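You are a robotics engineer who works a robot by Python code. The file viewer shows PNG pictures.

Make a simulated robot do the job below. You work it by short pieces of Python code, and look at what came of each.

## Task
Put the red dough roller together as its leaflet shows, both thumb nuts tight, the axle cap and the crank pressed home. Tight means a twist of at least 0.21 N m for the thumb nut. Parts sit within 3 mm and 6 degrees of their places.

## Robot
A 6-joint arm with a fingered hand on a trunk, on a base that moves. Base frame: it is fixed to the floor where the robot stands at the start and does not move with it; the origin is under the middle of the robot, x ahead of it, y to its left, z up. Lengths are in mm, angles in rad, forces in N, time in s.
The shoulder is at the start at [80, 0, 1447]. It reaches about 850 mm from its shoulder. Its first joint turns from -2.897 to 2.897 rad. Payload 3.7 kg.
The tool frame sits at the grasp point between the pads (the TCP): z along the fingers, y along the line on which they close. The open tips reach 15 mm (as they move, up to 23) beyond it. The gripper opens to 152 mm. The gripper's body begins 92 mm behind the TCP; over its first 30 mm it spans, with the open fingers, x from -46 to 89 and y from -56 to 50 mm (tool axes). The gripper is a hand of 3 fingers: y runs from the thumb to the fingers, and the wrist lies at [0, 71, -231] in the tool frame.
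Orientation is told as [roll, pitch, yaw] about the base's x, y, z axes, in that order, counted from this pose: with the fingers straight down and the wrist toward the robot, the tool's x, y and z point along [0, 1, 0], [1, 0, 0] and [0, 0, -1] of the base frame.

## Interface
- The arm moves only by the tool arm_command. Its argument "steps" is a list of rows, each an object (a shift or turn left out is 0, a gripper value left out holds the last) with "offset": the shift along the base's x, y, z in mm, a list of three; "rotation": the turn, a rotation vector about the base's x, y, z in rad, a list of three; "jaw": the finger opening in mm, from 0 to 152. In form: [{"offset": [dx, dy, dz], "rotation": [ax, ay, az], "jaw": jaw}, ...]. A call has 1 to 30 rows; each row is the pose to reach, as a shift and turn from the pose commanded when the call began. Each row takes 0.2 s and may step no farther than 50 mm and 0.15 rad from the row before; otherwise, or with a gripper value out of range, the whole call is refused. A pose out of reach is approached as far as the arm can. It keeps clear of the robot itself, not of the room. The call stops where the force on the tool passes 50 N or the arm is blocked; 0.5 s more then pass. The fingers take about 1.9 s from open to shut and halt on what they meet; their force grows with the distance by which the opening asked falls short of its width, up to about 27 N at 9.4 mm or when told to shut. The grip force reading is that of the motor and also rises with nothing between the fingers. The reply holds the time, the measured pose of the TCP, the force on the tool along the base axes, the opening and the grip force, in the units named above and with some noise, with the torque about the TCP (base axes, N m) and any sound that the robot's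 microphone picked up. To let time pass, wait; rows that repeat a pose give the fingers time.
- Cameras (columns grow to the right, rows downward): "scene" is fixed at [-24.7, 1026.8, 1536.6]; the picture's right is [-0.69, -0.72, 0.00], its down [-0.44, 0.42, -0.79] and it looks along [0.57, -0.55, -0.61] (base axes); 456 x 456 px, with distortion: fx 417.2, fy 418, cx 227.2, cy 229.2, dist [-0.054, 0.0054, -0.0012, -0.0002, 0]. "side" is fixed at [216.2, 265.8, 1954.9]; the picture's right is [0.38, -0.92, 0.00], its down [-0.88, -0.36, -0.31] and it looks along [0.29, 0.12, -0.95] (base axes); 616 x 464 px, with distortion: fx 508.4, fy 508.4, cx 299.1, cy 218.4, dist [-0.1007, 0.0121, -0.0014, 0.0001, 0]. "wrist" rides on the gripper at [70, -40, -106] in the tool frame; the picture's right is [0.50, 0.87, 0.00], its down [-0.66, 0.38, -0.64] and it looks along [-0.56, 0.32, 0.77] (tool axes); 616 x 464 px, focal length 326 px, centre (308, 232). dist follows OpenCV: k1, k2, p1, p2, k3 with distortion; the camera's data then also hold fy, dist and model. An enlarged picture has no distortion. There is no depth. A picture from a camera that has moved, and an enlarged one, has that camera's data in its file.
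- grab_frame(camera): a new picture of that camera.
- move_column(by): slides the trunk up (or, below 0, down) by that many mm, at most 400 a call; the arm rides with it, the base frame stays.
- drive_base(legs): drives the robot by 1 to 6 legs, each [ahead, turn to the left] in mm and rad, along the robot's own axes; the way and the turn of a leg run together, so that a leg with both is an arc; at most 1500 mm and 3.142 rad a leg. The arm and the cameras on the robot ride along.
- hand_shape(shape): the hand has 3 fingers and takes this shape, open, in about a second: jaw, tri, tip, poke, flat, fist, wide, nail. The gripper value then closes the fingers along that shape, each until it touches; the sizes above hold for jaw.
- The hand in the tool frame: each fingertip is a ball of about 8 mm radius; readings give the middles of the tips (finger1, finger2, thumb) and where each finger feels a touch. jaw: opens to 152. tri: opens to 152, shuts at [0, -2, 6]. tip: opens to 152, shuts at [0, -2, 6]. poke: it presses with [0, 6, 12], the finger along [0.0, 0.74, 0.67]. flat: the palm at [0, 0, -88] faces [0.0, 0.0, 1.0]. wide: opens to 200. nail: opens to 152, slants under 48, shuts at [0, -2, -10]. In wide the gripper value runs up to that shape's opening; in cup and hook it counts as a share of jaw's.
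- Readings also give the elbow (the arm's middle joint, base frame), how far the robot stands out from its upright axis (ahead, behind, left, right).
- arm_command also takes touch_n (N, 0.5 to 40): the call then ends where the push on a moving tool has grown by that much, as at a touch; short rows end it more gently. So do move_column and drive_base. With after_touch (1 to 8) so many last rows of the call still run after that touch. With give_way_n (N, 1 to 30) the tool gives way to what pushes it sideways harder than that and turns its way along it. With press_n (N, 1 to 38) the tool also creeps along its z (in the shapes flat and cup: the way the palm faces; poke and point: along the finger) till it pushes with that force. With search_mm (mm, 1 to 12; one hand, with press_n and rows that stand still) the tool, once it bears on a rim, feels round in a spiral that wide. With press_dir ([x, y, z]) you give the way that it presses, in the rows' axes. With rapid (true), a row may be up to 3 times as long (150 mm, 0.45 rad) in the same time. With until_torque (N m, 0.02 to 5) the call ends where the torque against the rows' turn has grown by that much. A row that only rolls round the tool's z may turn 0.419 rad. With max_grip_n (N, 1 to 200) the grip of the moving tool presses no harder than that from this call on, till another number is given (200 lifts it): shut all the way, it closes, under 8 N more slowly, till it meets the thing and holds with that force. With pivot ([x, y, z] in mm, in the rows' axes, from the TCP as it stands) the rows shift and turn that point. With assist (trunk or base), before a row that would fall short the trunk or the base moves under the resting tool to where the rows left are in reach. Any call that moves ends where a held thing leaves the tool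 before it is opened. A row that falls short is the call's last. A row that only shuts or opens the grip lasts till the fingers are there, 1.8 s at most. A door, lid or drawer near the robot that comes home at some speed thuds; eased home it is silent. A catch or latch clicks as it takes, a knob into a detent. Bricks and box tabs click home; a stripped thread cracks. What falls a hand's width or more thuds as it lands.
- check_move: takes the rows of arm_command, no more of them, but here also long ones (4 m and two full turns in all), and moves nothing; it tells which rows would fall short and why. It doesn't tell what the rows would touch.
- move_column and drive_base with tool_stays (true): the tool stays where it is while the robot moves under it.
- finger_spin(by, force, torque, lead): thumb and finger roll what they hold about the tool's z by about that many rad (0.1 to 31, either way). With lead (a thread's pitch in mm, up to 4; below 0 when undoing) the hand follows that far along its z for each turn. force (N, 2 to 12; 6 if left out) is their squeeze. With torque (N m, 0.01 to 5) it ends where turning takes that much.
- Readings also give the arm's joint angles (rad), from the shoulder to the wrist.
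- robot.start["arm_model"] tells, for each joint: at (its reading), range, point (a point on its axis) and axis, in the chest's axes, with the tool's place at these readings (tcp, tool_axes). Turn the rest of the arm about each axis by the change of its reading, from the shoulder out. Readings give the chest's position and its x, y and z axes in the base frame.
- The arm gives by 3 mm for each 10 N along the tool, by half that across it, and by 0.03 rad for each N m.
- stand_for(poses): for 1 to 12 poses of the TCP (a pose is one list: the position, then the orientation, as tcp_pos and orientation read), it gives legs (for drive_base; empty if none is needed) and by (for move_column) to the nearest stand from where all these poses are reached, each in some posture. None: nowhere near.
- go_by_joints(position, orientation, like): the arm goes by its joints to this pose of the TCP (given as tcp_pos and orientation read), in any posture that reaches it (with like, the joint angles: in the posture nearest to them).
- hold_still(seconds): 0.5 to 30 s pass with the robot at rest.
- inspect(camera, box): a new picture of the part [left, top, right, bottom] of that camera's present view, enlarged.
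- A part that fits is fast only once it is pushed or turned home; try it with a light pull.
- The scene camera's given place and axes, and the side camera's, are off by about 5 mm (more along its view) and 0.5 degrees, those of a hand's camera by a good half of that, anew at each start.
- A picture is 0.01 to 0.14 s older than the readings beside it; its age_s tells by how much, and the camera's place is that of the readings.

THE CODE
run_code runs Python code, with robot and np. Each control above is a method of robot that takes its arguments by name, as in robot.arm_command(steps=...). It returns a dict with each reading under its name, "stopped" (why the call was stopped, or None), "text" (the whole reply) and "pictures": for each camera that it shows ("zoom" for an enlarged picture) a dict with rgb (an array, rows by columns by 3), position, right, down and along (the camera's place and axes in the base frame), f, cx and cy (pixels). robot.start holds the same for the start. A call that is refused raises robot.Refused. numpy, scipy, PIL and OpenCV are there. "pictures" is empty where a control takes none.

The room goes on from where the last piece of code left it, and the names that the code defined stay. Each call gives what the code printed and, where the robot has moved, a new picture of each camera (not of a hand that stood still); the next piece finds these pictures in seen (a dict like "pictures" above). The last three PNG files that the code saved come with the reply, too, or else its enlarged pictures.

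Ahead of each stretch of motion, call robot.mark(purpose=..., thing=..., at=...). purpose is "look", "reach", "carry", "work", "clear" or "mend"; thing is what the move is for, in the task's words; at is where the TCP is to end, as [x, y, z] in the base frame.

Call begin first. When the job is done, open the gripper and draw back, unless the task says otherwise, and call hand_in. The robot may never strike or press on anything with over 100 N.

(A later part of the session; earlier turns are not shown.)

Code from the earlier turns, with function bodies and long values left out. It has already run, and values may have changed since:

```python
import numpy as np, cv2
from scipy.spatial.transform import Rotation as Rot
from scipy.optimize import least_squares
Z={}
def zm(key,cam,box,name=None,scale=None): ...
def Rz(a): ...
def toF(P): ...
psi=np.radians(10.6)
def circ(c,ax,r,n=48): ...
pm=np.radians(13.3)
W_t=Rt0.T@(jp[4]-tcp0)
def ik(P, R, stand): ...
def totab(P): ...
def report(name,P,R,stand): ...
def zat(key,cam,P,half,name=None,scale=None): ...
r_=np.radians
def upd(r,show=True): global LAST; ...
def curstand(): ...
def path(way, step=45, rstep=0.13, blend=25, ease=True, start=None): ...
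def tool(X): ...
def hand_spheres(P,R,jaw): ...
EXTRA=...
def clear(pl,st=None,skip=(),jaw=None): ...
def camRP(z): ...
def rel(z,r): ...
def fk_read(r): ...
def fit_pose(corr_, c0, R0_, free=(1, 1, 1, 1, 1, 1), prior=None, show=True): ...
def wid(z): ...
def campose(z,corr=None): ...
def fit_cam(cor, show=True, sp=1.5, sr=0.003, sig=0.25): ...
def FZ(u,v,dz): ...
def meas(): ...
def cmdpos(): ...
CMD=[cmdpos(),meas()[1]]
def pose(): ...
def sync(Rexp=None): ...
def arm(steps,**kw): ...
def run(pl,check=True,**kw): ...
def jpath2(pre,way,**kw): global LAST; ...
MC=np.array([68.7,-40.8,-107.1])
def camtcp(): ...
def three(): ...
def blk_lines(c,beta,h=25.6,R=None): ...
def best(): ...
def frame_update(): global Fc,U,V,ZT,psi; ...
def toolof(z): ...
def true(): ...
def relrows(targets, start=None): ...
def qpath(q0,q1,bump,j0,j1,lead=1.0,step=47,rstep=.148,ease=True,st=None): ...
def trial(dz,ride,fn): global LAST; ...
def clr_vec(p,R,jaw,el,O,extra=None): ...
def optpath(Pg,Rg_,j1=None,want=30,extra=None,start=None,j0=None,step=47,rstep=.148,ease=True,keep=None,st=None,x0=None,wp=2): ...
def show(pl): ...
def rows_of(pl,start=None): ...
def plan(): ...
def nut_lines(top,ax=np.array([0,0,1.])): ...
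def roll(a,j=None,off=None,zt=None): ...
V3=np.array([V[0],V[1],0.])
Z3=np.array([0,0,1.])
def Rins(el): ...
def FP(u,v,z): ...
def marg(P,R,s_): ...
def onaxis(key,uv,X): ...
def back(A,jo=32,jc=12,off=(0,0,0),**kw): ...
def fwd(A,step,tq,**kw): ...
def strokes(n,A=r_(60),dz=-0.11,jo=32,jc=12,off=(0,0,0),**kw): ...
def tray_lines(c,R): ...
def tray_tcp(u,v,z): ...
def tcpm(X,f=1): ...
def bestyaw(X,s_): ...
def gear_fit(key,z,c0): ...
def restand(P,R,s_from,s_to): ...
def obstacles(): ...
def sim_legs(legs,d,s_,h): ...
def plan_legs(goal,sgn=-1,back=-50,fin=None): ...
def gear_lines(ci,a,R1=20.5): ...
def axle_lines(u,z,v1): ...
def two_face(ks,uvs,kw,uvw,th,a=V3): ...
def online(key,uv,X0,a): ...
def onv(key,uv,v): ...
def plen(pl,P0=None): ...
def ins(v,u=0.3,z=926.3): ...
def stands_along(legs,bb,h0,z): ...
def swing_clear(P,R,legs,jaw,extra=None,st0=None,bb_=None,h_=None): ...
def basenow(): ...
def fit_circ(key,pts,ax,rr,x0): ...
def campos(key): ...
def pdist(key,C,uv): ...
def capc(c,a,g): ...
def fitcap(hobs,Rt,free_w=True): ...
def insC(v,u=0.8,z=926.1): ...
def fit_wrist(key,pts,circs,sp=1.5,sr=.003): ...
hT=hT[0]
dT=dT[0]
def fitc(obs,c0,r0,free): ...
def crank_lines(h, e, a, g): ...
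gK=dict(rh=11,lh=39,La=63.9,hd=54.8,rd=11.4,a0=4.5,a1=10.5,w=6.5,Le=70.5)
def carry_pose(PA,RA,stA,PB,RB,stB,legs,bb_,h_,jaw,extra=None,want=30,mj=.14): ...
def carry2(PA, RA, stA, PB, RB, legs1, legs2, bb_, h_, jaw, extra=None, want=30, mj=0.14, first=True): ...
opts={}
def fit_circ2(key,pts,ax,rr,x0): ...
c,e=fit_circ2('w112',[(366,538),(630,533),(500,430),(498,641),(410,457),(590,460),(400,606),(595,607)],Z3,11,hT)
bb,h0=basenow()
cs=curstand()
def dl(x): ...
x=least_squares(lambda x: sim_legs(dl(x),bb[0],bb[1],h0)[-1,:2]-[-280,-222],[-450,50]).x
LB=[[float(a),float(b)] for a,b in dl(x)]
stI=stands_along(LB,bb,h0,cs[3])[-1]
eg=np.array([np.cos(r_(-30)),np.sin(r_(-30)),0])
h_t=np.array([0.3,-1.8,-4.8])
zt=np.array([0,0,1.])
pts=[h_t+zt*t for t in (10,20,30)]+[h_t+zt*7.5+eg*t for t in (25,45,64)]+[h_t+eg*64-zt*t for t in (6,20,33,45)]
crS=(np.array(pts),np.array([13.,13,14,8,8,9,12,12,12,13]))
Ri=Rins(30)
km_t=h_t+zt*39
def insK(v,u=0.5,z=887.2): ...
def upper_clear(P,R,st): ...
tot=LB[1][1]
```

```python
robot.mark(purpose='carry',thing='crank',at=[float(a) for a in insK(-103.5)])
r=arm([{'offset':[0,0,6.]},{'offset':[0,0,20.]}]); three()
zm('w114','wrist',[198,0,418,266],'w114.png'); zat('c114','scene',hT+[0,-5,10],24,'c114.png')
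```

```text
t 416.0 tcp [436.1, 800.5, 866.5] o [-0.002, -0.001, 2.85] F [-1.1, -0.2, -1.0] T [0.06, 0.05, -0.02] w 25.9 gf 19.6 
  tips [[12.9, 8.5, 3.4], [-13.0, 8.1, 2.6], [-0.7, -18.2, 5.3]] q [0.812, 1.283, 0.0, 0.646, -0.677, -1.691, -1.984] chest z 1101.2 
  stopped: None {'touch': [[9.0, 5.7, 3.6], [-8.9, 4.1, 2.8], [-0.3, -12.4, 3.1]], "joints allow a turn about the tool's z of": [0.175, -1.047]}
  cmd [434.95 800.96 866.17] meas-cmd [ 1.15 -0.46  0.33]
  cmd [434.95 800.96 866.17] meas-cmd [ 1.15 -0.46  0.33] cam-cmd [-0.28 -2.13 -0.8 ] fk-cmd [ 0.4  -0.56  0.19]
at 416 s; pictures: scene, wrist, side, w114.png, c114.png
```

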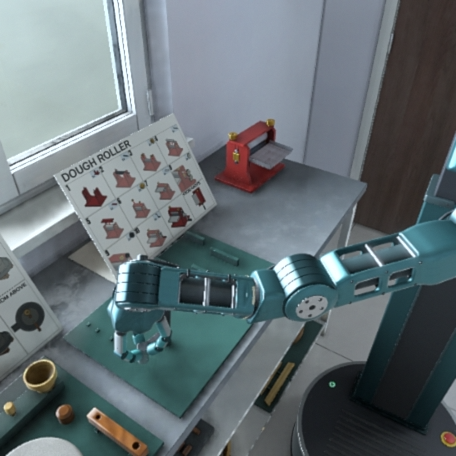

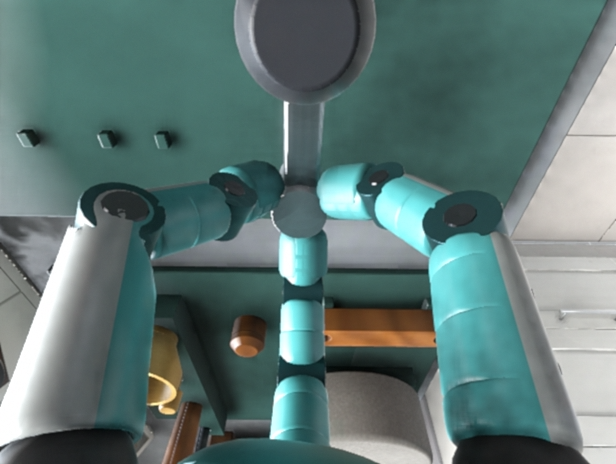

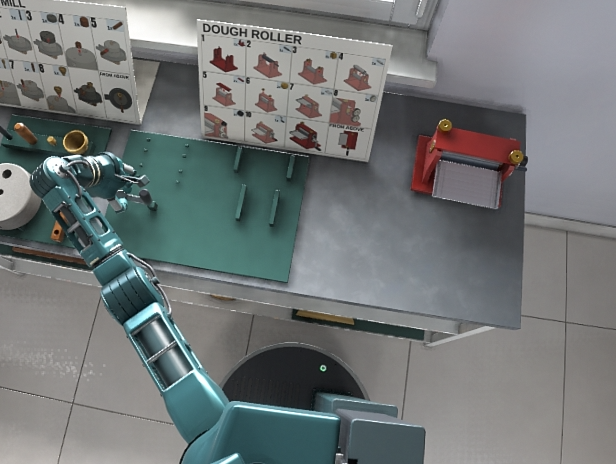

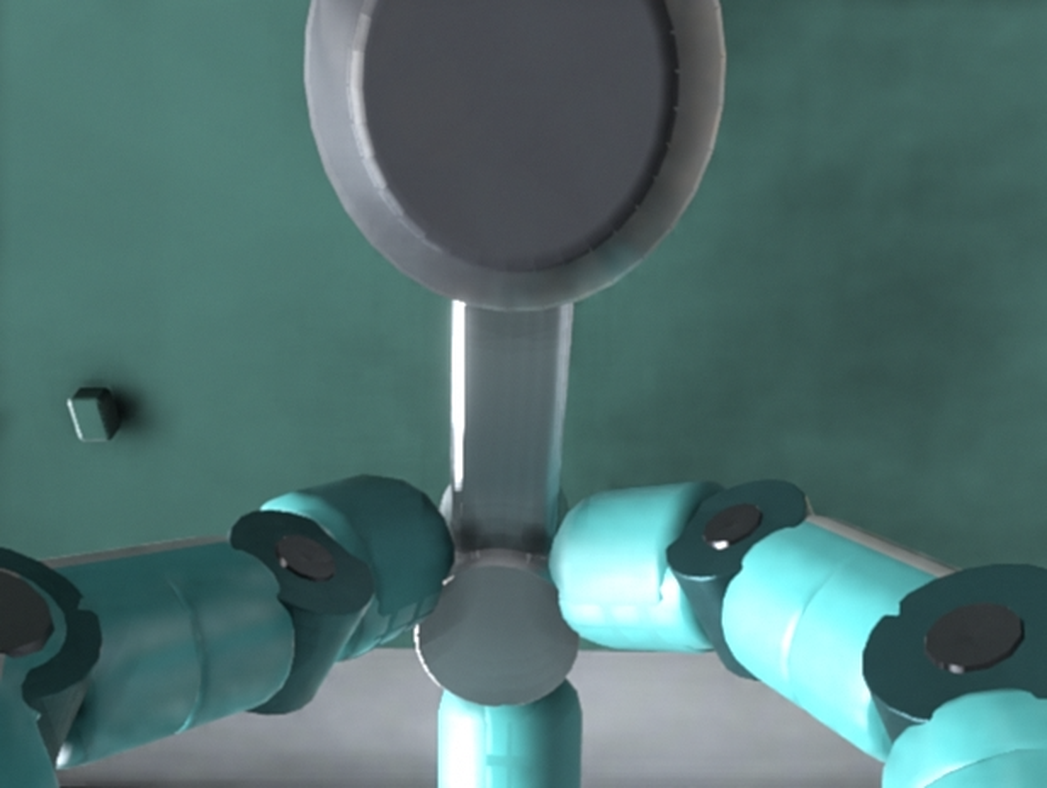

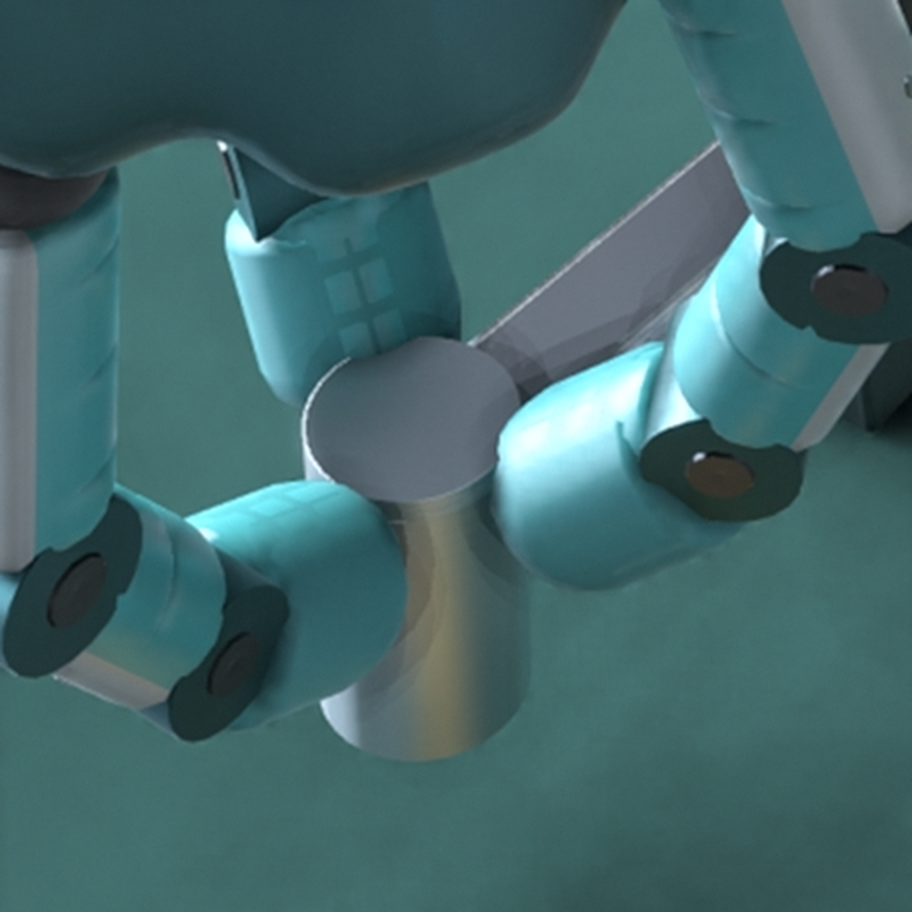

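```python
def crank_model(x):
    # x: hub top in the tool frame (3), rotation vector in the tool frame (3)
    R=Rot.from_rotvec(x[3:6]).as_matrix(); return x[:3],R@eg,R@zt
def kc(h,e,a):
    d=h+e*gK['La']
    return {'hub':circ(h,a,11,96),'mouth':circ(h+a*39,a,10.85,96),'bore':circ(h+a*39,a,6.5,96),'top':circ(d-a*(gK['hd']-.5),a,8.2,96),'sh':circ(d-a*(gK['hd']-5),a,11.3,96),'hb':circ(d-a*0,a,10.4,96)}
def toolpose(key):
    z=Z[key]; Rg=np.array([z['right'],z['down'],z['along']]).T
    Rct=np.array([[0.5,0.866,0],[-0.6634,0.383,-0.6428],[-0.5567,0.3214,0.766]]).T
    Rt=Rg@Rct.T; return np.array(z['position'])-Rt@MC,Rt
def fitK(key,obs,x0=None):
    P,Rt=toolpose(key)
    def res(x):
        h,e,a=crank_model(x); C=kc(P+Rt@h,Rt@e,Rt@a); return [pdist(key,C[n],uv) for n,p in obs.items() for uv in p]
    s=least_squares(res,np.r_[h_t,0,0,0] if x0 is None else x0,x_scale=[1,1,1,.02,.02,.02],loss='soft_l1',f_scale=2); x=s.x
    ng=np.cross(zt,eg); print(key,'hub top',x[:3].round(2),'sag %.1f side %.1f spin %.1f'%(np.degrees(-x[3:]@ng),np.degrees(x[3:]@eg),np.degrees(x[5])),'res',np.abs(s.fun).mean().round(2)); return x
o113={'hub':[(416,637),(580,641),(498,575),(498,703),(440,595),(440,685),(556,685)],'sh':[(282,200),(719,210),(510,438),(330,370),(670,365)],'top':[(329,240),(669,240),(505,428),(500,78)]}
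o114={'hub':[(415,637),(579,643),(498,565),(498,707),(442,585),(440,688),(556,688)],'sh':[(304,60),(725,55),(515,311),(345,230),(680,230)],'top':[(350,80),(679,80),(515,272)]}
x113=fitK('w113',o113); x114=fitK('w114',o114)
import time
a0=zm('w115','wrist',[198,0,418,266])['big'].astype(float)
time.sleep(2.5)
a1=zm('w116','wrist',[198,0,418,266],'w116.png')['big'].astype(float)
def edge(a): col=a[250:470,500:530].mean(axis=(1,2)); g=np.abs(np.gradient(col)); return 250+np.argsort(g)[-3:]
print(edge(Z['w114']['big'].astype(float)),edge(a0),edge(a1))
print(robot.grab_frame(camera='wrist')['text'][:300])
```

```text
w113 hub top [-0.9  -2.6  -5.17] sag -0.0 side 1.2 spin 0.9 res 2.01
w114 hub top [-0.31 -3.05 -5.59] sag 6.4 side 0.7 spin 1.9 res 1.67
[307 310 311] [307 310 311] [307 310 311]
taken
at 416 s; pictures: w116.png
```

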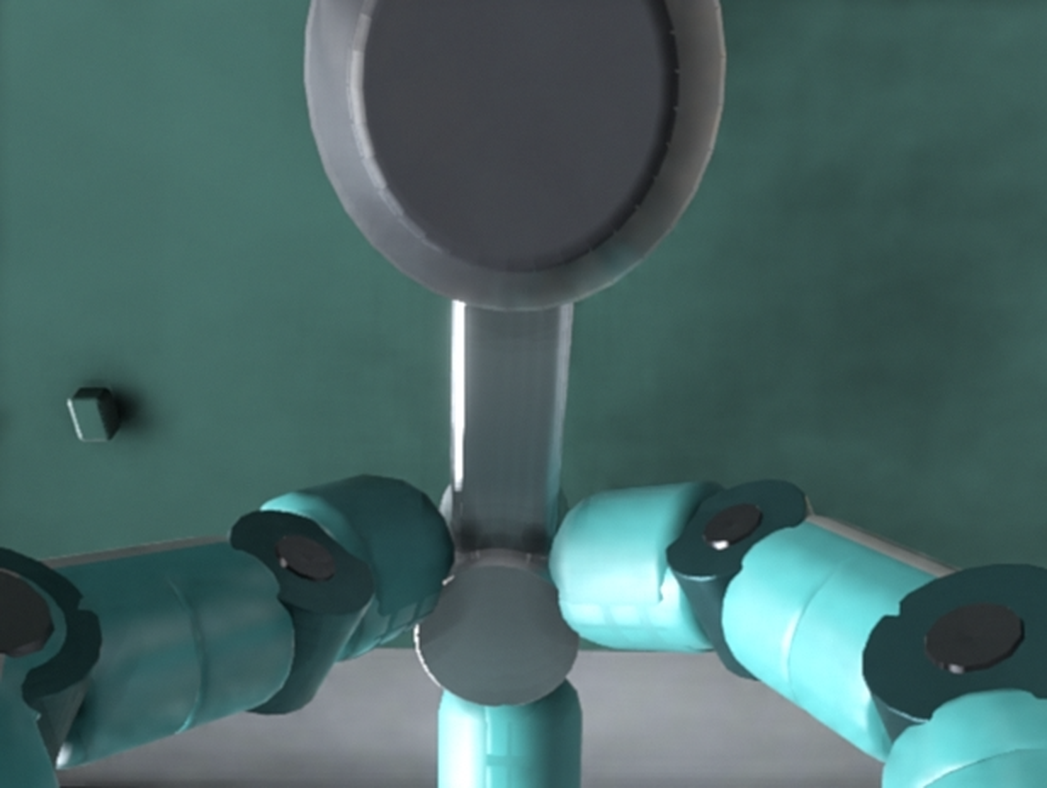

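```python
r=upd(robot.hold_still(seconds=0.5))
a1=zm('w116','wrist',[198,0,418,266],'w116.png')['big'].astype(float); print(edge(a1))
```

```text
t 416.5 tcp [436.7, 800.1, 865.6] o [-0.002, -0.001, 2.85] F [-0.7, -0.1, -1.4] T [0.04, 0.04, 0.02] w 25.2 gf 19.7 
  tips [[13.3, 7.2, 3.8], [-13.2, 6.6, 3.2], [-0.7, -18.2, 5.3]] q [0.812, 1.286, 0.0, 0.637, -0.675, -1.688, -1.981] chest z 1101.2 
  stopped: None {'mean force': [0.16, 0.24, -2.01], 'touch': [[7.1, 4.3, 3.0], [-9.0, 4.9, 2.7], [-0.3, -13.1, 3.8]]}
[312 317 316]
at 417 s; pictures: scene, wrist, side, w116.png
```

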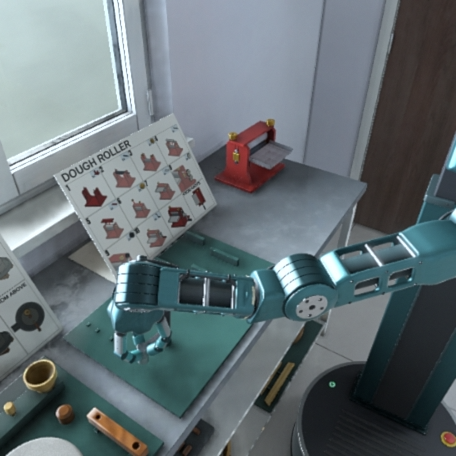

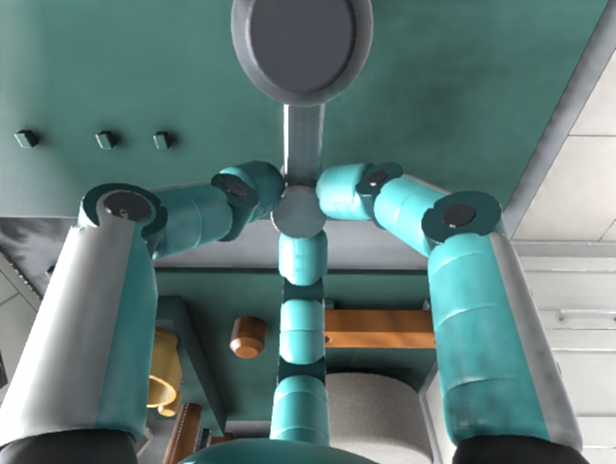

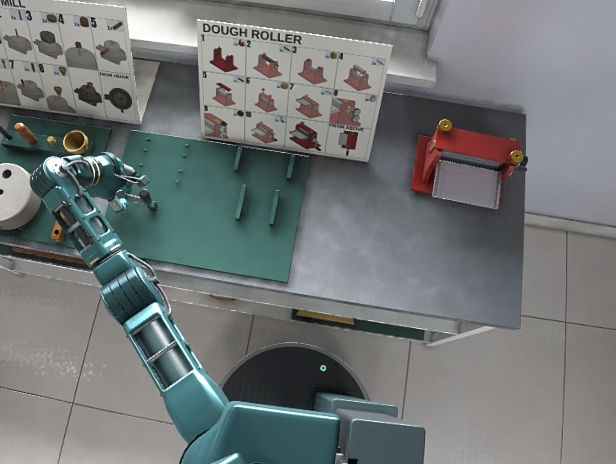

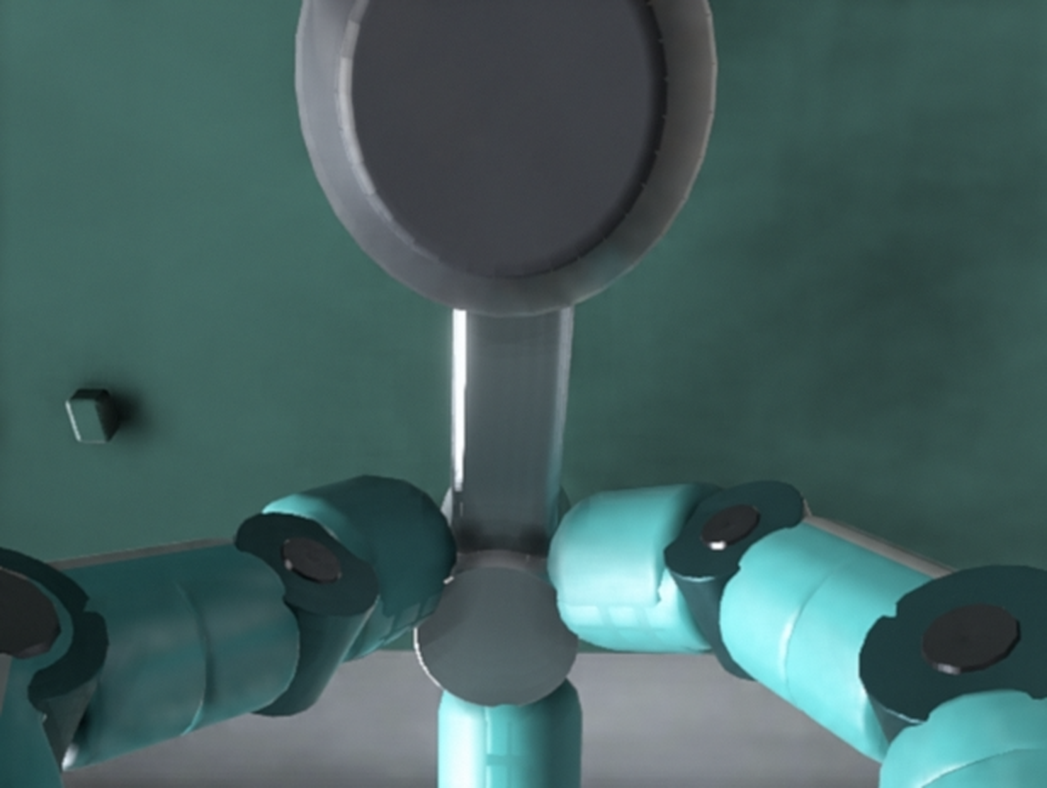

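```python
def crank_spheres(x):
    h,e,a=crank_model(x)
    return (np.array([h+a*t for t in (10,20,30)]+[h+a*7.5+e*t for t in (25,45,64)]+[h+e*64-a*t for t in (6,20,33,45)]),np.array([13.,13,14,8,8,9,12,12,12,13]))
crS=crank_spheres(x114)
l1,l2,(Pp,Rp)=opts[48]
print(swing_clear(Pp,Rp,l1,26,crS))
pl=path([(CMD[0]+[0,0,30],None),(Pp,Rp)],rstep=.12); show(pl)
O=obstacles(); print([clr_vec(p,R,26,ik(p,R,cs)[0][0][2],O,crS).min().round() for p,R,_ in pl])
r=run(pl)
a1=zm('w117','wrist',[198,0,418,266],'w117.png')['big'].astype(float); print(edge(a1))
```

```text
{'topplate': (42, 43), 'nutL': (25, 43)}
rows 9 Dmax 596 joint margin 0.27 max dq 0.12 lowest elbow [ -99.  531. 1052.]
clear {}
[[ 141.  142.  144.  146.  147.  149.  151.  153.  154.]
 [ 680.  684.  690.  696.  703.  709.  715.  721.  724.]
 [ 886.  912.  933.  954.  975.  996. 1017. 1038. 1048.]]
[np.float64(28.0), np.float64(51.0), np.float64(68.0), np.float64(86.0), np.float64(100.0), np.float64(106.0), np.float64(116.0), np.float64(130.0), np.float64(137.0)]
t 418.8 tcp [440.2, 846.1, 1048.9] o [-0.473, -0.121, -2.75] F [0.7, 0.4, -1.5] T [0.02, 0.07, 0.0] w 25.4 gf 20.5 
  tips [[13.3, 7.2, 3.8], [-13.2, 6.6, 3.2], [-0.7, -18.2, 5.3]] q [0.997, 1.515, 0.0, 0.768, 0.068, -1.569, -2.461] chest z 1101.2 
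  stopped: None {'touch': [[8.1, 5.0, 3.2], [-8.9, 3.4, 3.1], [-0.4, -12.9, 3.9]], "joints allow a turn about the tool's z of": [0.349, -0.524]}
  cmd [ 437.57  847.52 1048.38] meas-cmd [ 2.63 -1.42  0.52]
[330 328 329]
at 419 s; pictures: scene, wrist, side, w117.png
```

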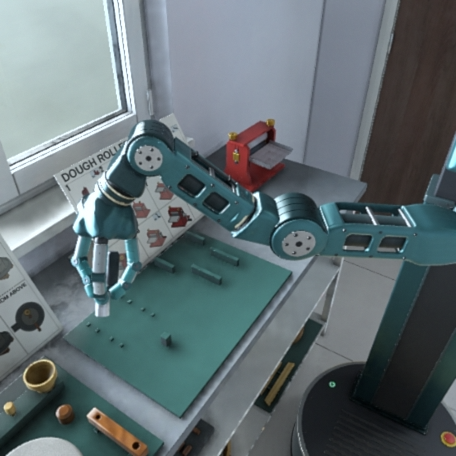

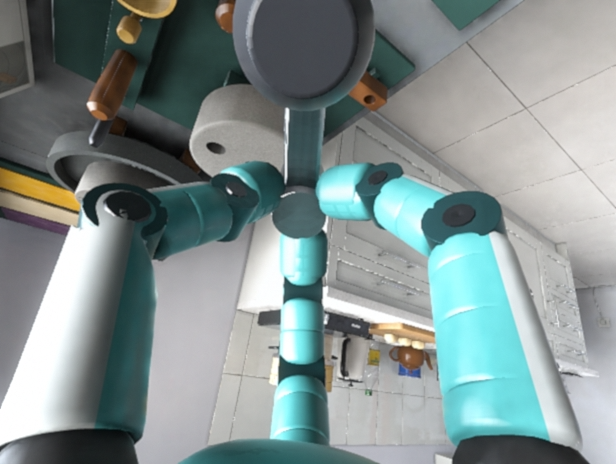

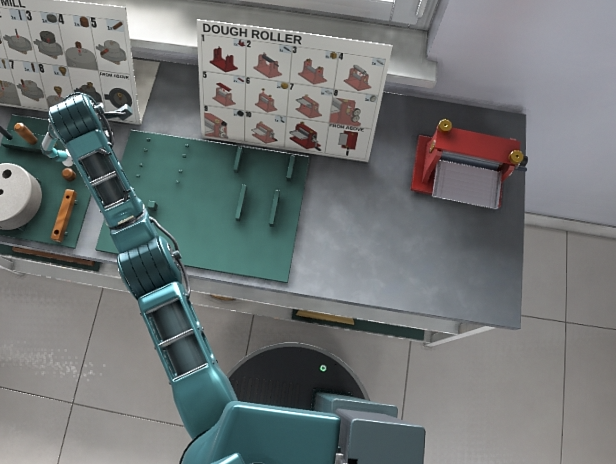

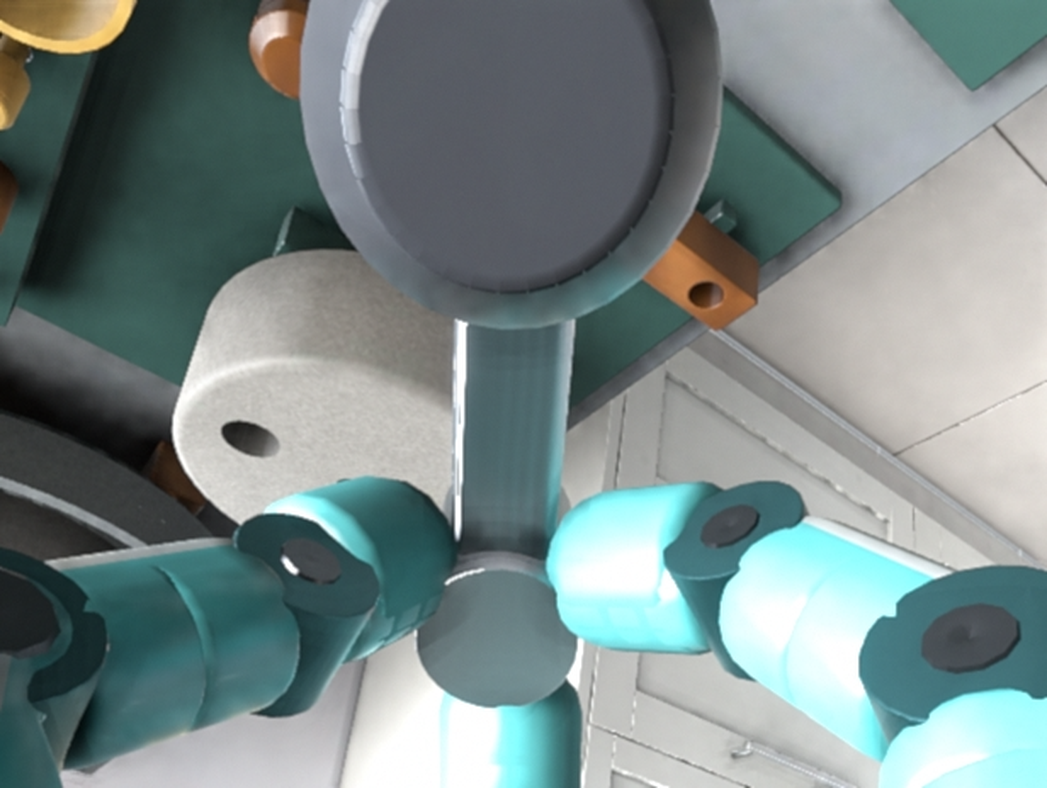

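```python
l1=[[float(a),float(b)] for a,b in l1]; print(l1,l2)
r=upd(robot.drive_base(legs=l1)); sync(None); print(basenow(),totab(CMD[0]))
bb,h0=basenow(); cs=curstand()
a1=zm('w118','wrist',[198,0,418,266])['big'].astype(float); print(edge(a1))
for hh in (-10.5,0,10,20,h0):
    for a in (10,25,40):
        L=[[a,r_(hh-h0)]]; st=stands_along(L,bb,h0,cs[3])[-1]; e=sim_legs(L,bb[0],bb[1],h0)
        print(hh,a,e[-1,:2].round(),'maxd',e[:,3].max().round(),'rest m %.2f D %.0f'%marg(CMD[0],CMD[1],st)[:2],['m %.2f D %.0f'%marg(insK(v),Ri,st)[:2] for v in (-170,-147,-103)],round(upper_clear(insK(-100),Ri,st)))
```

```text
[[-462.17343099257573, 0.0], [28.258424644320097, -0.9533727399868807]] [[np.float64(24.83154958981757), np.float64(-0.8377580409572782)]]
t 424.8 tcp [921.6, -132.2, 1049.7] o [-0.473, -0.116, 2.565] F [0.0, 0.2, -0.9] T [0.04, 0.0, -0.01] w 26.4 gf 20.3 
  tips [[13.1, 7.4, 2.6], [-13.2, 6.6, 3.2], [-0.4, -17.2, 3.9]] q [0.995, 1.508, 0.0, 0.785, 0.063, -1.574, -2.459] chest z 1101.6 
  stopped: None {'touch': [[8.4, 4.9, 1.8], [-9.4, 4.0, 3.4], [0.3, -13.2, 3.1]]}
(array([-301.55, -232.09]), np.float64(36.89110285346012)) [ 399.28 -340.44 1049.57]
[320 322 321]
-10.5 10 [-292. -230.] maxd -24.0 rest m 0.18 D 540 ['m 0.43 D 588', 'm 0.50 D 578', 'm 0.58 D 561'] 117
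-10.5 25 [-278. -227.] maxd -10.0 rest m 0.12 D 528 ['m 0.48 D 578', 'm 0.51 D 568', 'm 0.55 D 550'] 107
-10.5 40 [-264. -223.] maxd 4.0 rest m 0.07 D 516 ['m 0.46 D 568', 'm 0.47 D 558', 'm 0.52 D 539'] 98
0 10 [-292. -229.] maxd -24.0 rest m 0.19 D 543 ['m 0.37 D 595', 'm 0.45 D 585', 'm 0.56 D 567'] 116
0 25 [-278. -224.] maxd -10.0 rest m 0.14 D 532 ['m 0.43 D 586', 'm 0.49 D 575', 'm 0.53 D 557'] 105
0 40 [-264. -220.] maxd 4.0 rest m 0.09 D 521 ['m 0.44 D 578', 'm 0.46 D 566', 'm 0.50 D 547'] 95
10 10 [-292. -228.] maxd -24.0 rest m 0.22 D 549 ['m 0.25 D 604', 'm 0.38 D 594', 'm 0.53 D 575'] 120
10 25 [-279. -222.] maxd -11.0 rest m 0.17 D 539 ['m 0.34 D 597', 'm 0.43 D 586', 'm 0.52 D 566'] 108
10 40 [-265. -216.] maxd 3.0 rest m 0.12 D 529 ['m 0.39 D 589', 'm 0.45 D 578', 'm 0.49 D 557'] 98
20 10 [-293. -227.] maxd -25.0 rest m 0.27 D 558 ['m -9.00 D 616', 'm 0.25 D 605', 'm 0.46 D 585'] 130
20 25 [-280. -220.] maxd -12.0 rest m 0.22 D 549 ['m -9.00 D 610', 'm 0.33 D 598', 'm 0.50 D 577'] 117
20 40 [-267. -213.] maxd 1.0 rest m 0.17 D 540 ['m 0.24 D 604', 'm 0.38 D 591', 'm 0.48 D 570'] 106
36.89110285346012 10 [-294. -226.] maxd -26.0 rest m 0.38 D 578 ['m -9.00 D 639', 'm -9.00 D 627', 'm -9.00 D 607'] 180
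36.89110285346012 25 [-282. -217.] maxd -14.0 rest m 0.33 D 570 ['m -9.00 D 635', 'm -9.00 D 623', 'm 0.31 D 601'] 156
36.89110285346012 40 [-270. -208.] maxd -2.0 rest m 0.29 D 563 ['m -9.00 D 631', 'm -9.00 D 618', 'm 0.35 D 596'] 141
at 425 s; pictures: scene, wrist, side, 1424_zoom.png
```

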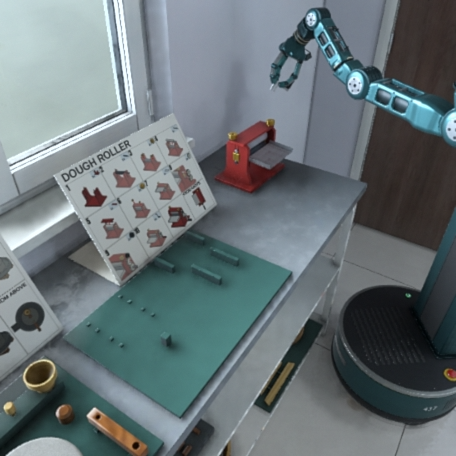

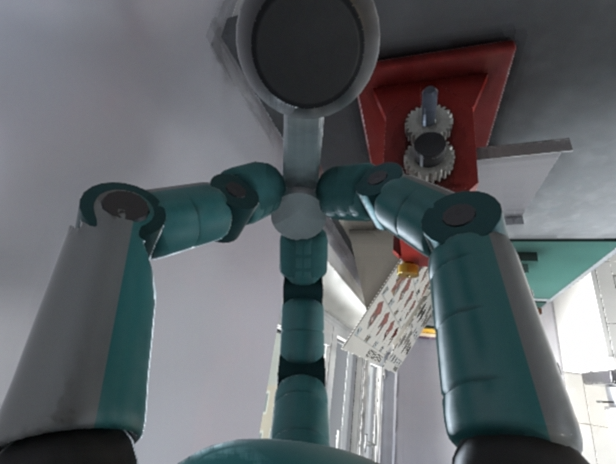

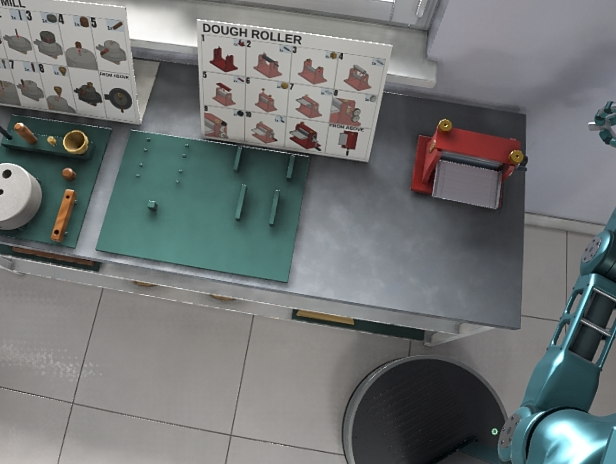

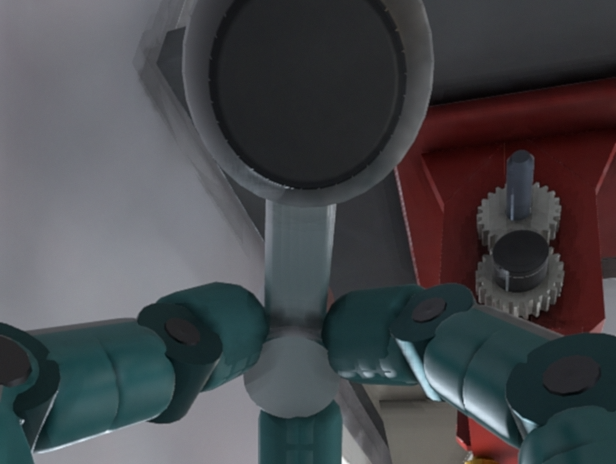

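```python
L=[[24.,float(r_(-6-h0))]]
r=upd(robot.drive_base(legs=L,tool_stays=True)); sync(None); print(basenow(),totab(CMD[0]),totab(meas()[0]))
bb,h0=basenow(); cs=curstand()
zm('w119','wrist',[198,0,418,266],'w119.png')
for v in (-170,-147,-103): report('ins',insK(v),Ri,cs)
```

```text
t 432.0 tcp [922.7, -134.7, 1050.0] o [-0.476, -0.117, 2.56] F [-1.1, -0.5, -1.8] T [0.01, -0.02, 0.0] w 26.5 gf 19.5 
  tips [[13.0, 7.1, 4.6], [-13.2, 7.1, 3.3], [-0.4, -17.2, 3.9]] q [0.182, 1.346, 0.0, 1.229, 0.024, -1.855, -2.4] chest z 1100.9 
  stopped: None {'touch': [[8.2, 5.0, 1.9], [-8.9, 3.6, 2.8], [-0.4, -12.8, 2.8]]}
(array([-275.11, -230.22]), np.float64(-5.966140222325464)) [ 398.54 -342.91 1049.96] [ 399.96 -343.35 1050.  ]
ins D=585 ('q', array([ 0.45,  0.93,  0.78,  1.23, -1.5 , -2.56]), 'm 0.44', 'el', array([  51., -392.,  924.])) flip m -0.54
ins D=575 ('q', array([ 0.41,  0.87,  0.89,  1.22, -1.49, -2.49]), 'm 0.51', 'el', array([  47., -377.,  908.])) flip m -0.53
ins D=557 ('q', array([ 0.34,  0.79,  1.06,  1.19, -1.45, -2.39]), 'm 0.55', 'el', array([  42., -351.,  886.])) flip m -0.49
at 432 s; pictures: scene, wrist, side, w119.png
```

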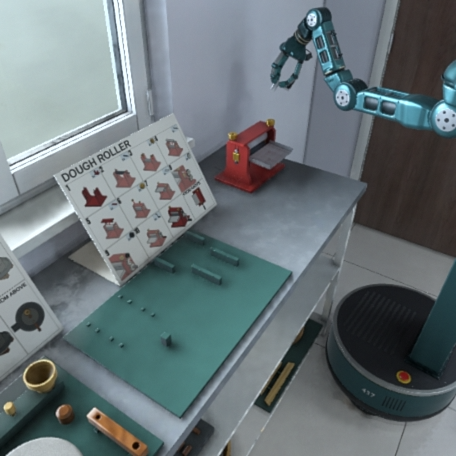

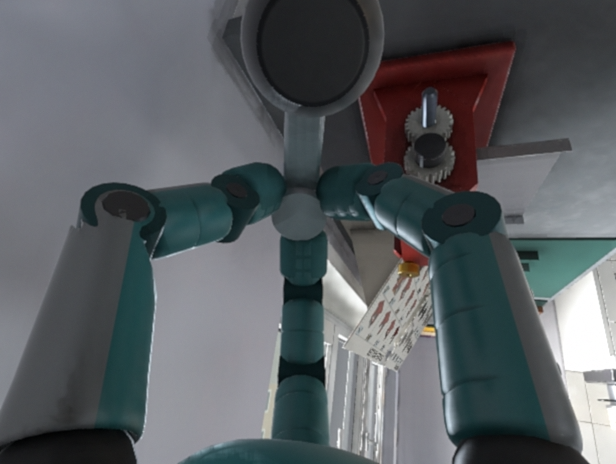

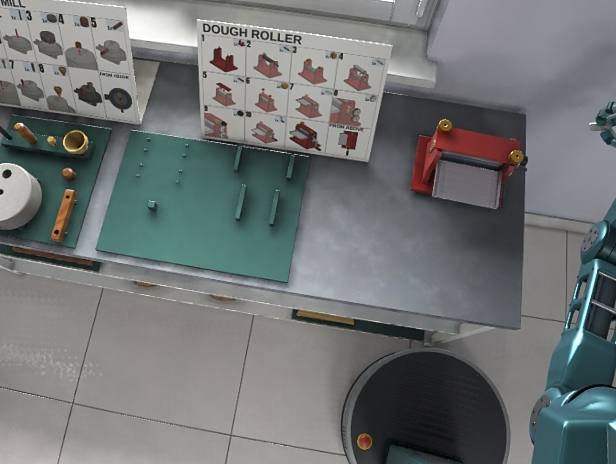

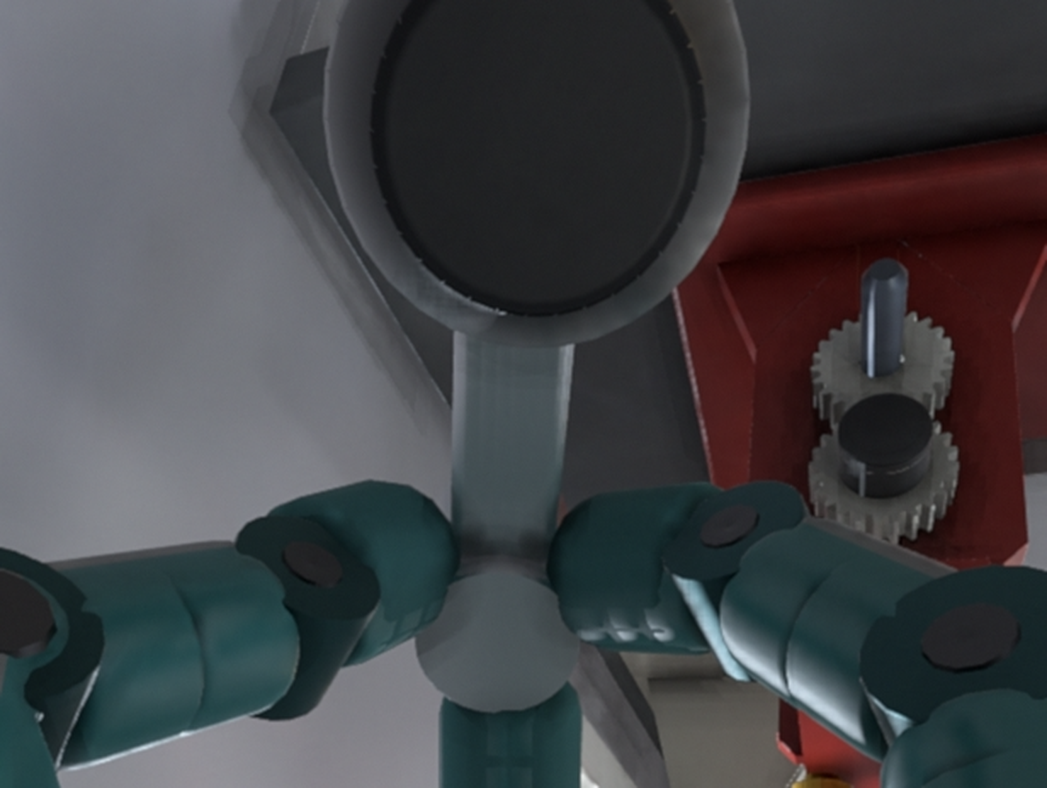

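```python
o119={'hub':[(416,642),(579,648),(498,572),(498,711),(442,592),(440,692),(556,692)],'sh':[(324,90),(749,95),(530,347),(365,255),(700,260),(738,20)],'top':[(372,130),(706,120),(535,317),(415,255),(660,255),(405,8)]}
x119=fitK('w119',o119)
def crank_tool(x,sag_less=0):
    x=x.copy(); ng=np.cross(zt,eg); x[3:]+=ng*r_(sag_less); h,e,a=crank_model(x)
    M=np.array([e,np.cross(a,e),a]).T; Wd=np.array([-Z3,np.cross(V3,-Z3),V3]).T
    return Wd@M.T, h+a*39
Ri,km_t=crank_tool(x119,1.5); print(Ri@zt@Rz(psi),km_t)
crS=crank_spheres(x119)
for v in (-170,-150,-103): report('ins',insK(v),Ri,cs)
Pq=insK(-170,z=890)
pl1=optpath(Pq,Ri,want=24,wp=3,extra=crS,ease=True,rstep=.125); pl=pl1+[(insK(-158,z=888),Ri,None),(insK(-150),Ri,None)]; show(pl)
O=obstacles(); print([clr_vec(p,R,26,ik(p,R,cs)[0][0][2],O,crS).min().round() for p,R,_ in pl])
print(np.array([toF(p+R@km_t) for p,R,_ in pl]).round().T)
print(robot.check_move(steps=rows_of(pl))['text'])
```

```text
w119 hub top [-0.64 -2.74 -6.15] sag 5.0 side 1.2 spin 2.4 res 0.87
[-0.02  1.   -0.06] [-3.15 -2.32 32.77]
ins D=583 ('q', array([ 0.44,  0.93,  0.81,  1.2 , -1.51, -2.6 ]), 'm 0.41', 'el', array([  52., -390.,  925.])) flip m -0.55
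ins D=574 ('q', array([ 0.41,  0.88,  0.91,  1.19, -1.5 , -2.54]), 'm 0.46', 'el', array([  49., -378.,  911.])) flip m -0.54
ins D=555 ('q', array([ 0.33,  0.8 ,  1.08,  1.16, -1.47, -2.43]), 'm 0.54', 'el', array([  45., -351.,  888.])) flip m -0.51
rows 12 Dmax 582 joint margin 0.15 max dq 0.15 lowest elbow [  49. -378.  911.]
clear {}
[[ 396.  390.  384.  378.  372.  366.  360.  354.  348.  345.  345.  346.]
 [-341. -336. -332. -327. -323. -318. -314. -309. -304. -302. -290. -282.]
 [1041. 1023. 1006.  988.  970.  953.  935.  918.  899.  890.  888.  888.]]
[np.float64(108.0), np.float64(111.0), np.float64(95.0), np.float64(81.0), np.float64(70.0), np.float64(61.0), np.float64(51.0), np.float64(38.0), np.float64(28.0), np.float64(26.0), np.float64(14.0), np.float64(6.0)]
[[  62.   55.   48.   41.   34.   27.   20.   12.    4.    1.    1.    1.]
 [-224. -216. -209. -202. -195. -189. -183. -177. -172. -170. -158. -150.]
 [1014.  998.  983.  968.  953.  939.  926.  911.  897.  890.  888.  887.]]
every row is in reach
fingertips at the last pose, as now bent (base frame): [[843.0, -87.0, 879.0], [854.0, -84.0, 902.0], [870.0, -81.0, 879.0]]
at 432 s; pictures: scene, wrist, side
```

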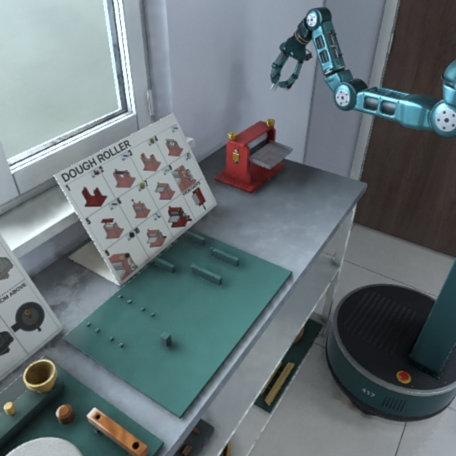

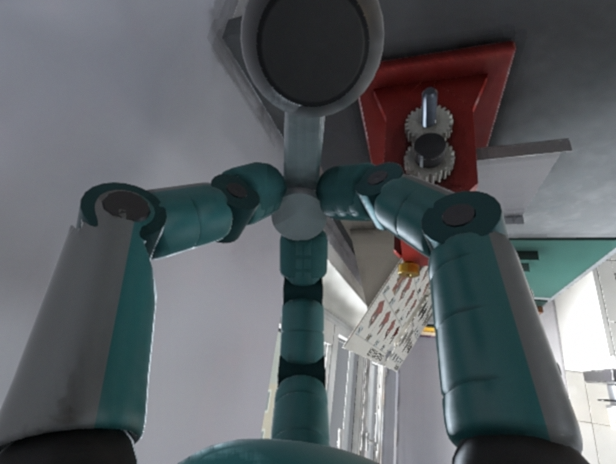

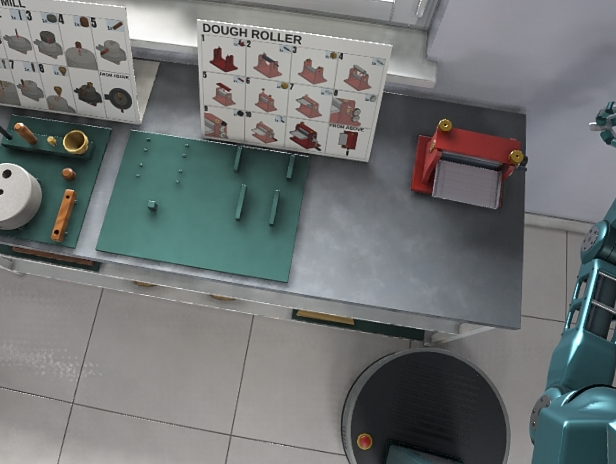

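```python
pl=pl1+[(insK(-157),Ri,None)]
robot.mark(purpose='carry',thing='crank',at=[float(a) for a in insK(-103.5)])
r=run(pl); three()
zm('w120','wrist',[158,0,458,266],'w120.png'); zat('s120','side',FP(0.5,-165,880),32,'s120.png'); zat('c120','scene',FP(0.5,-175,870),26,'c120.png')
```

```text
t 434.7 tcp [857.8, -93.4, 887.2] o [-1.5, -0.482, -2.967] F [-0.1, 0.1, -1.2] T [-0.01, 0.01, 0.0] w 26.6 gf 20.2 
  tips [[13.2, 7.0, 2.3], [-13.2, 7.1, 3.3], [-0.4, -17.2, 3.9]] q [0.421, 0.901, 0.0, 0.871, 1.192, -1.504, -2.559] chest z 1100.9 
  stopped: None {'touch': [[7.7, 5.0, 2.1], [-10.1, 3.8, 3.1], [-0.2, -12.0, 3.4]], "joints allow a turn about the tool's z of": [0.873, -0.349]}
  cmd [857.02 -94.27 887.43] meas-cmd [ 0.78  0.87 -0.23]
  cmd [857.02 -94.27 887.43] meas-cmd [ 0.78  0.87 -0.23] cam-cmd [-1.92  1.22 -0.74] fk-cmd [ 1.14  1.32 -0.81]
at 435 s; pictures: scene, wrist, side, w120.png, s120.png, c120.png
```

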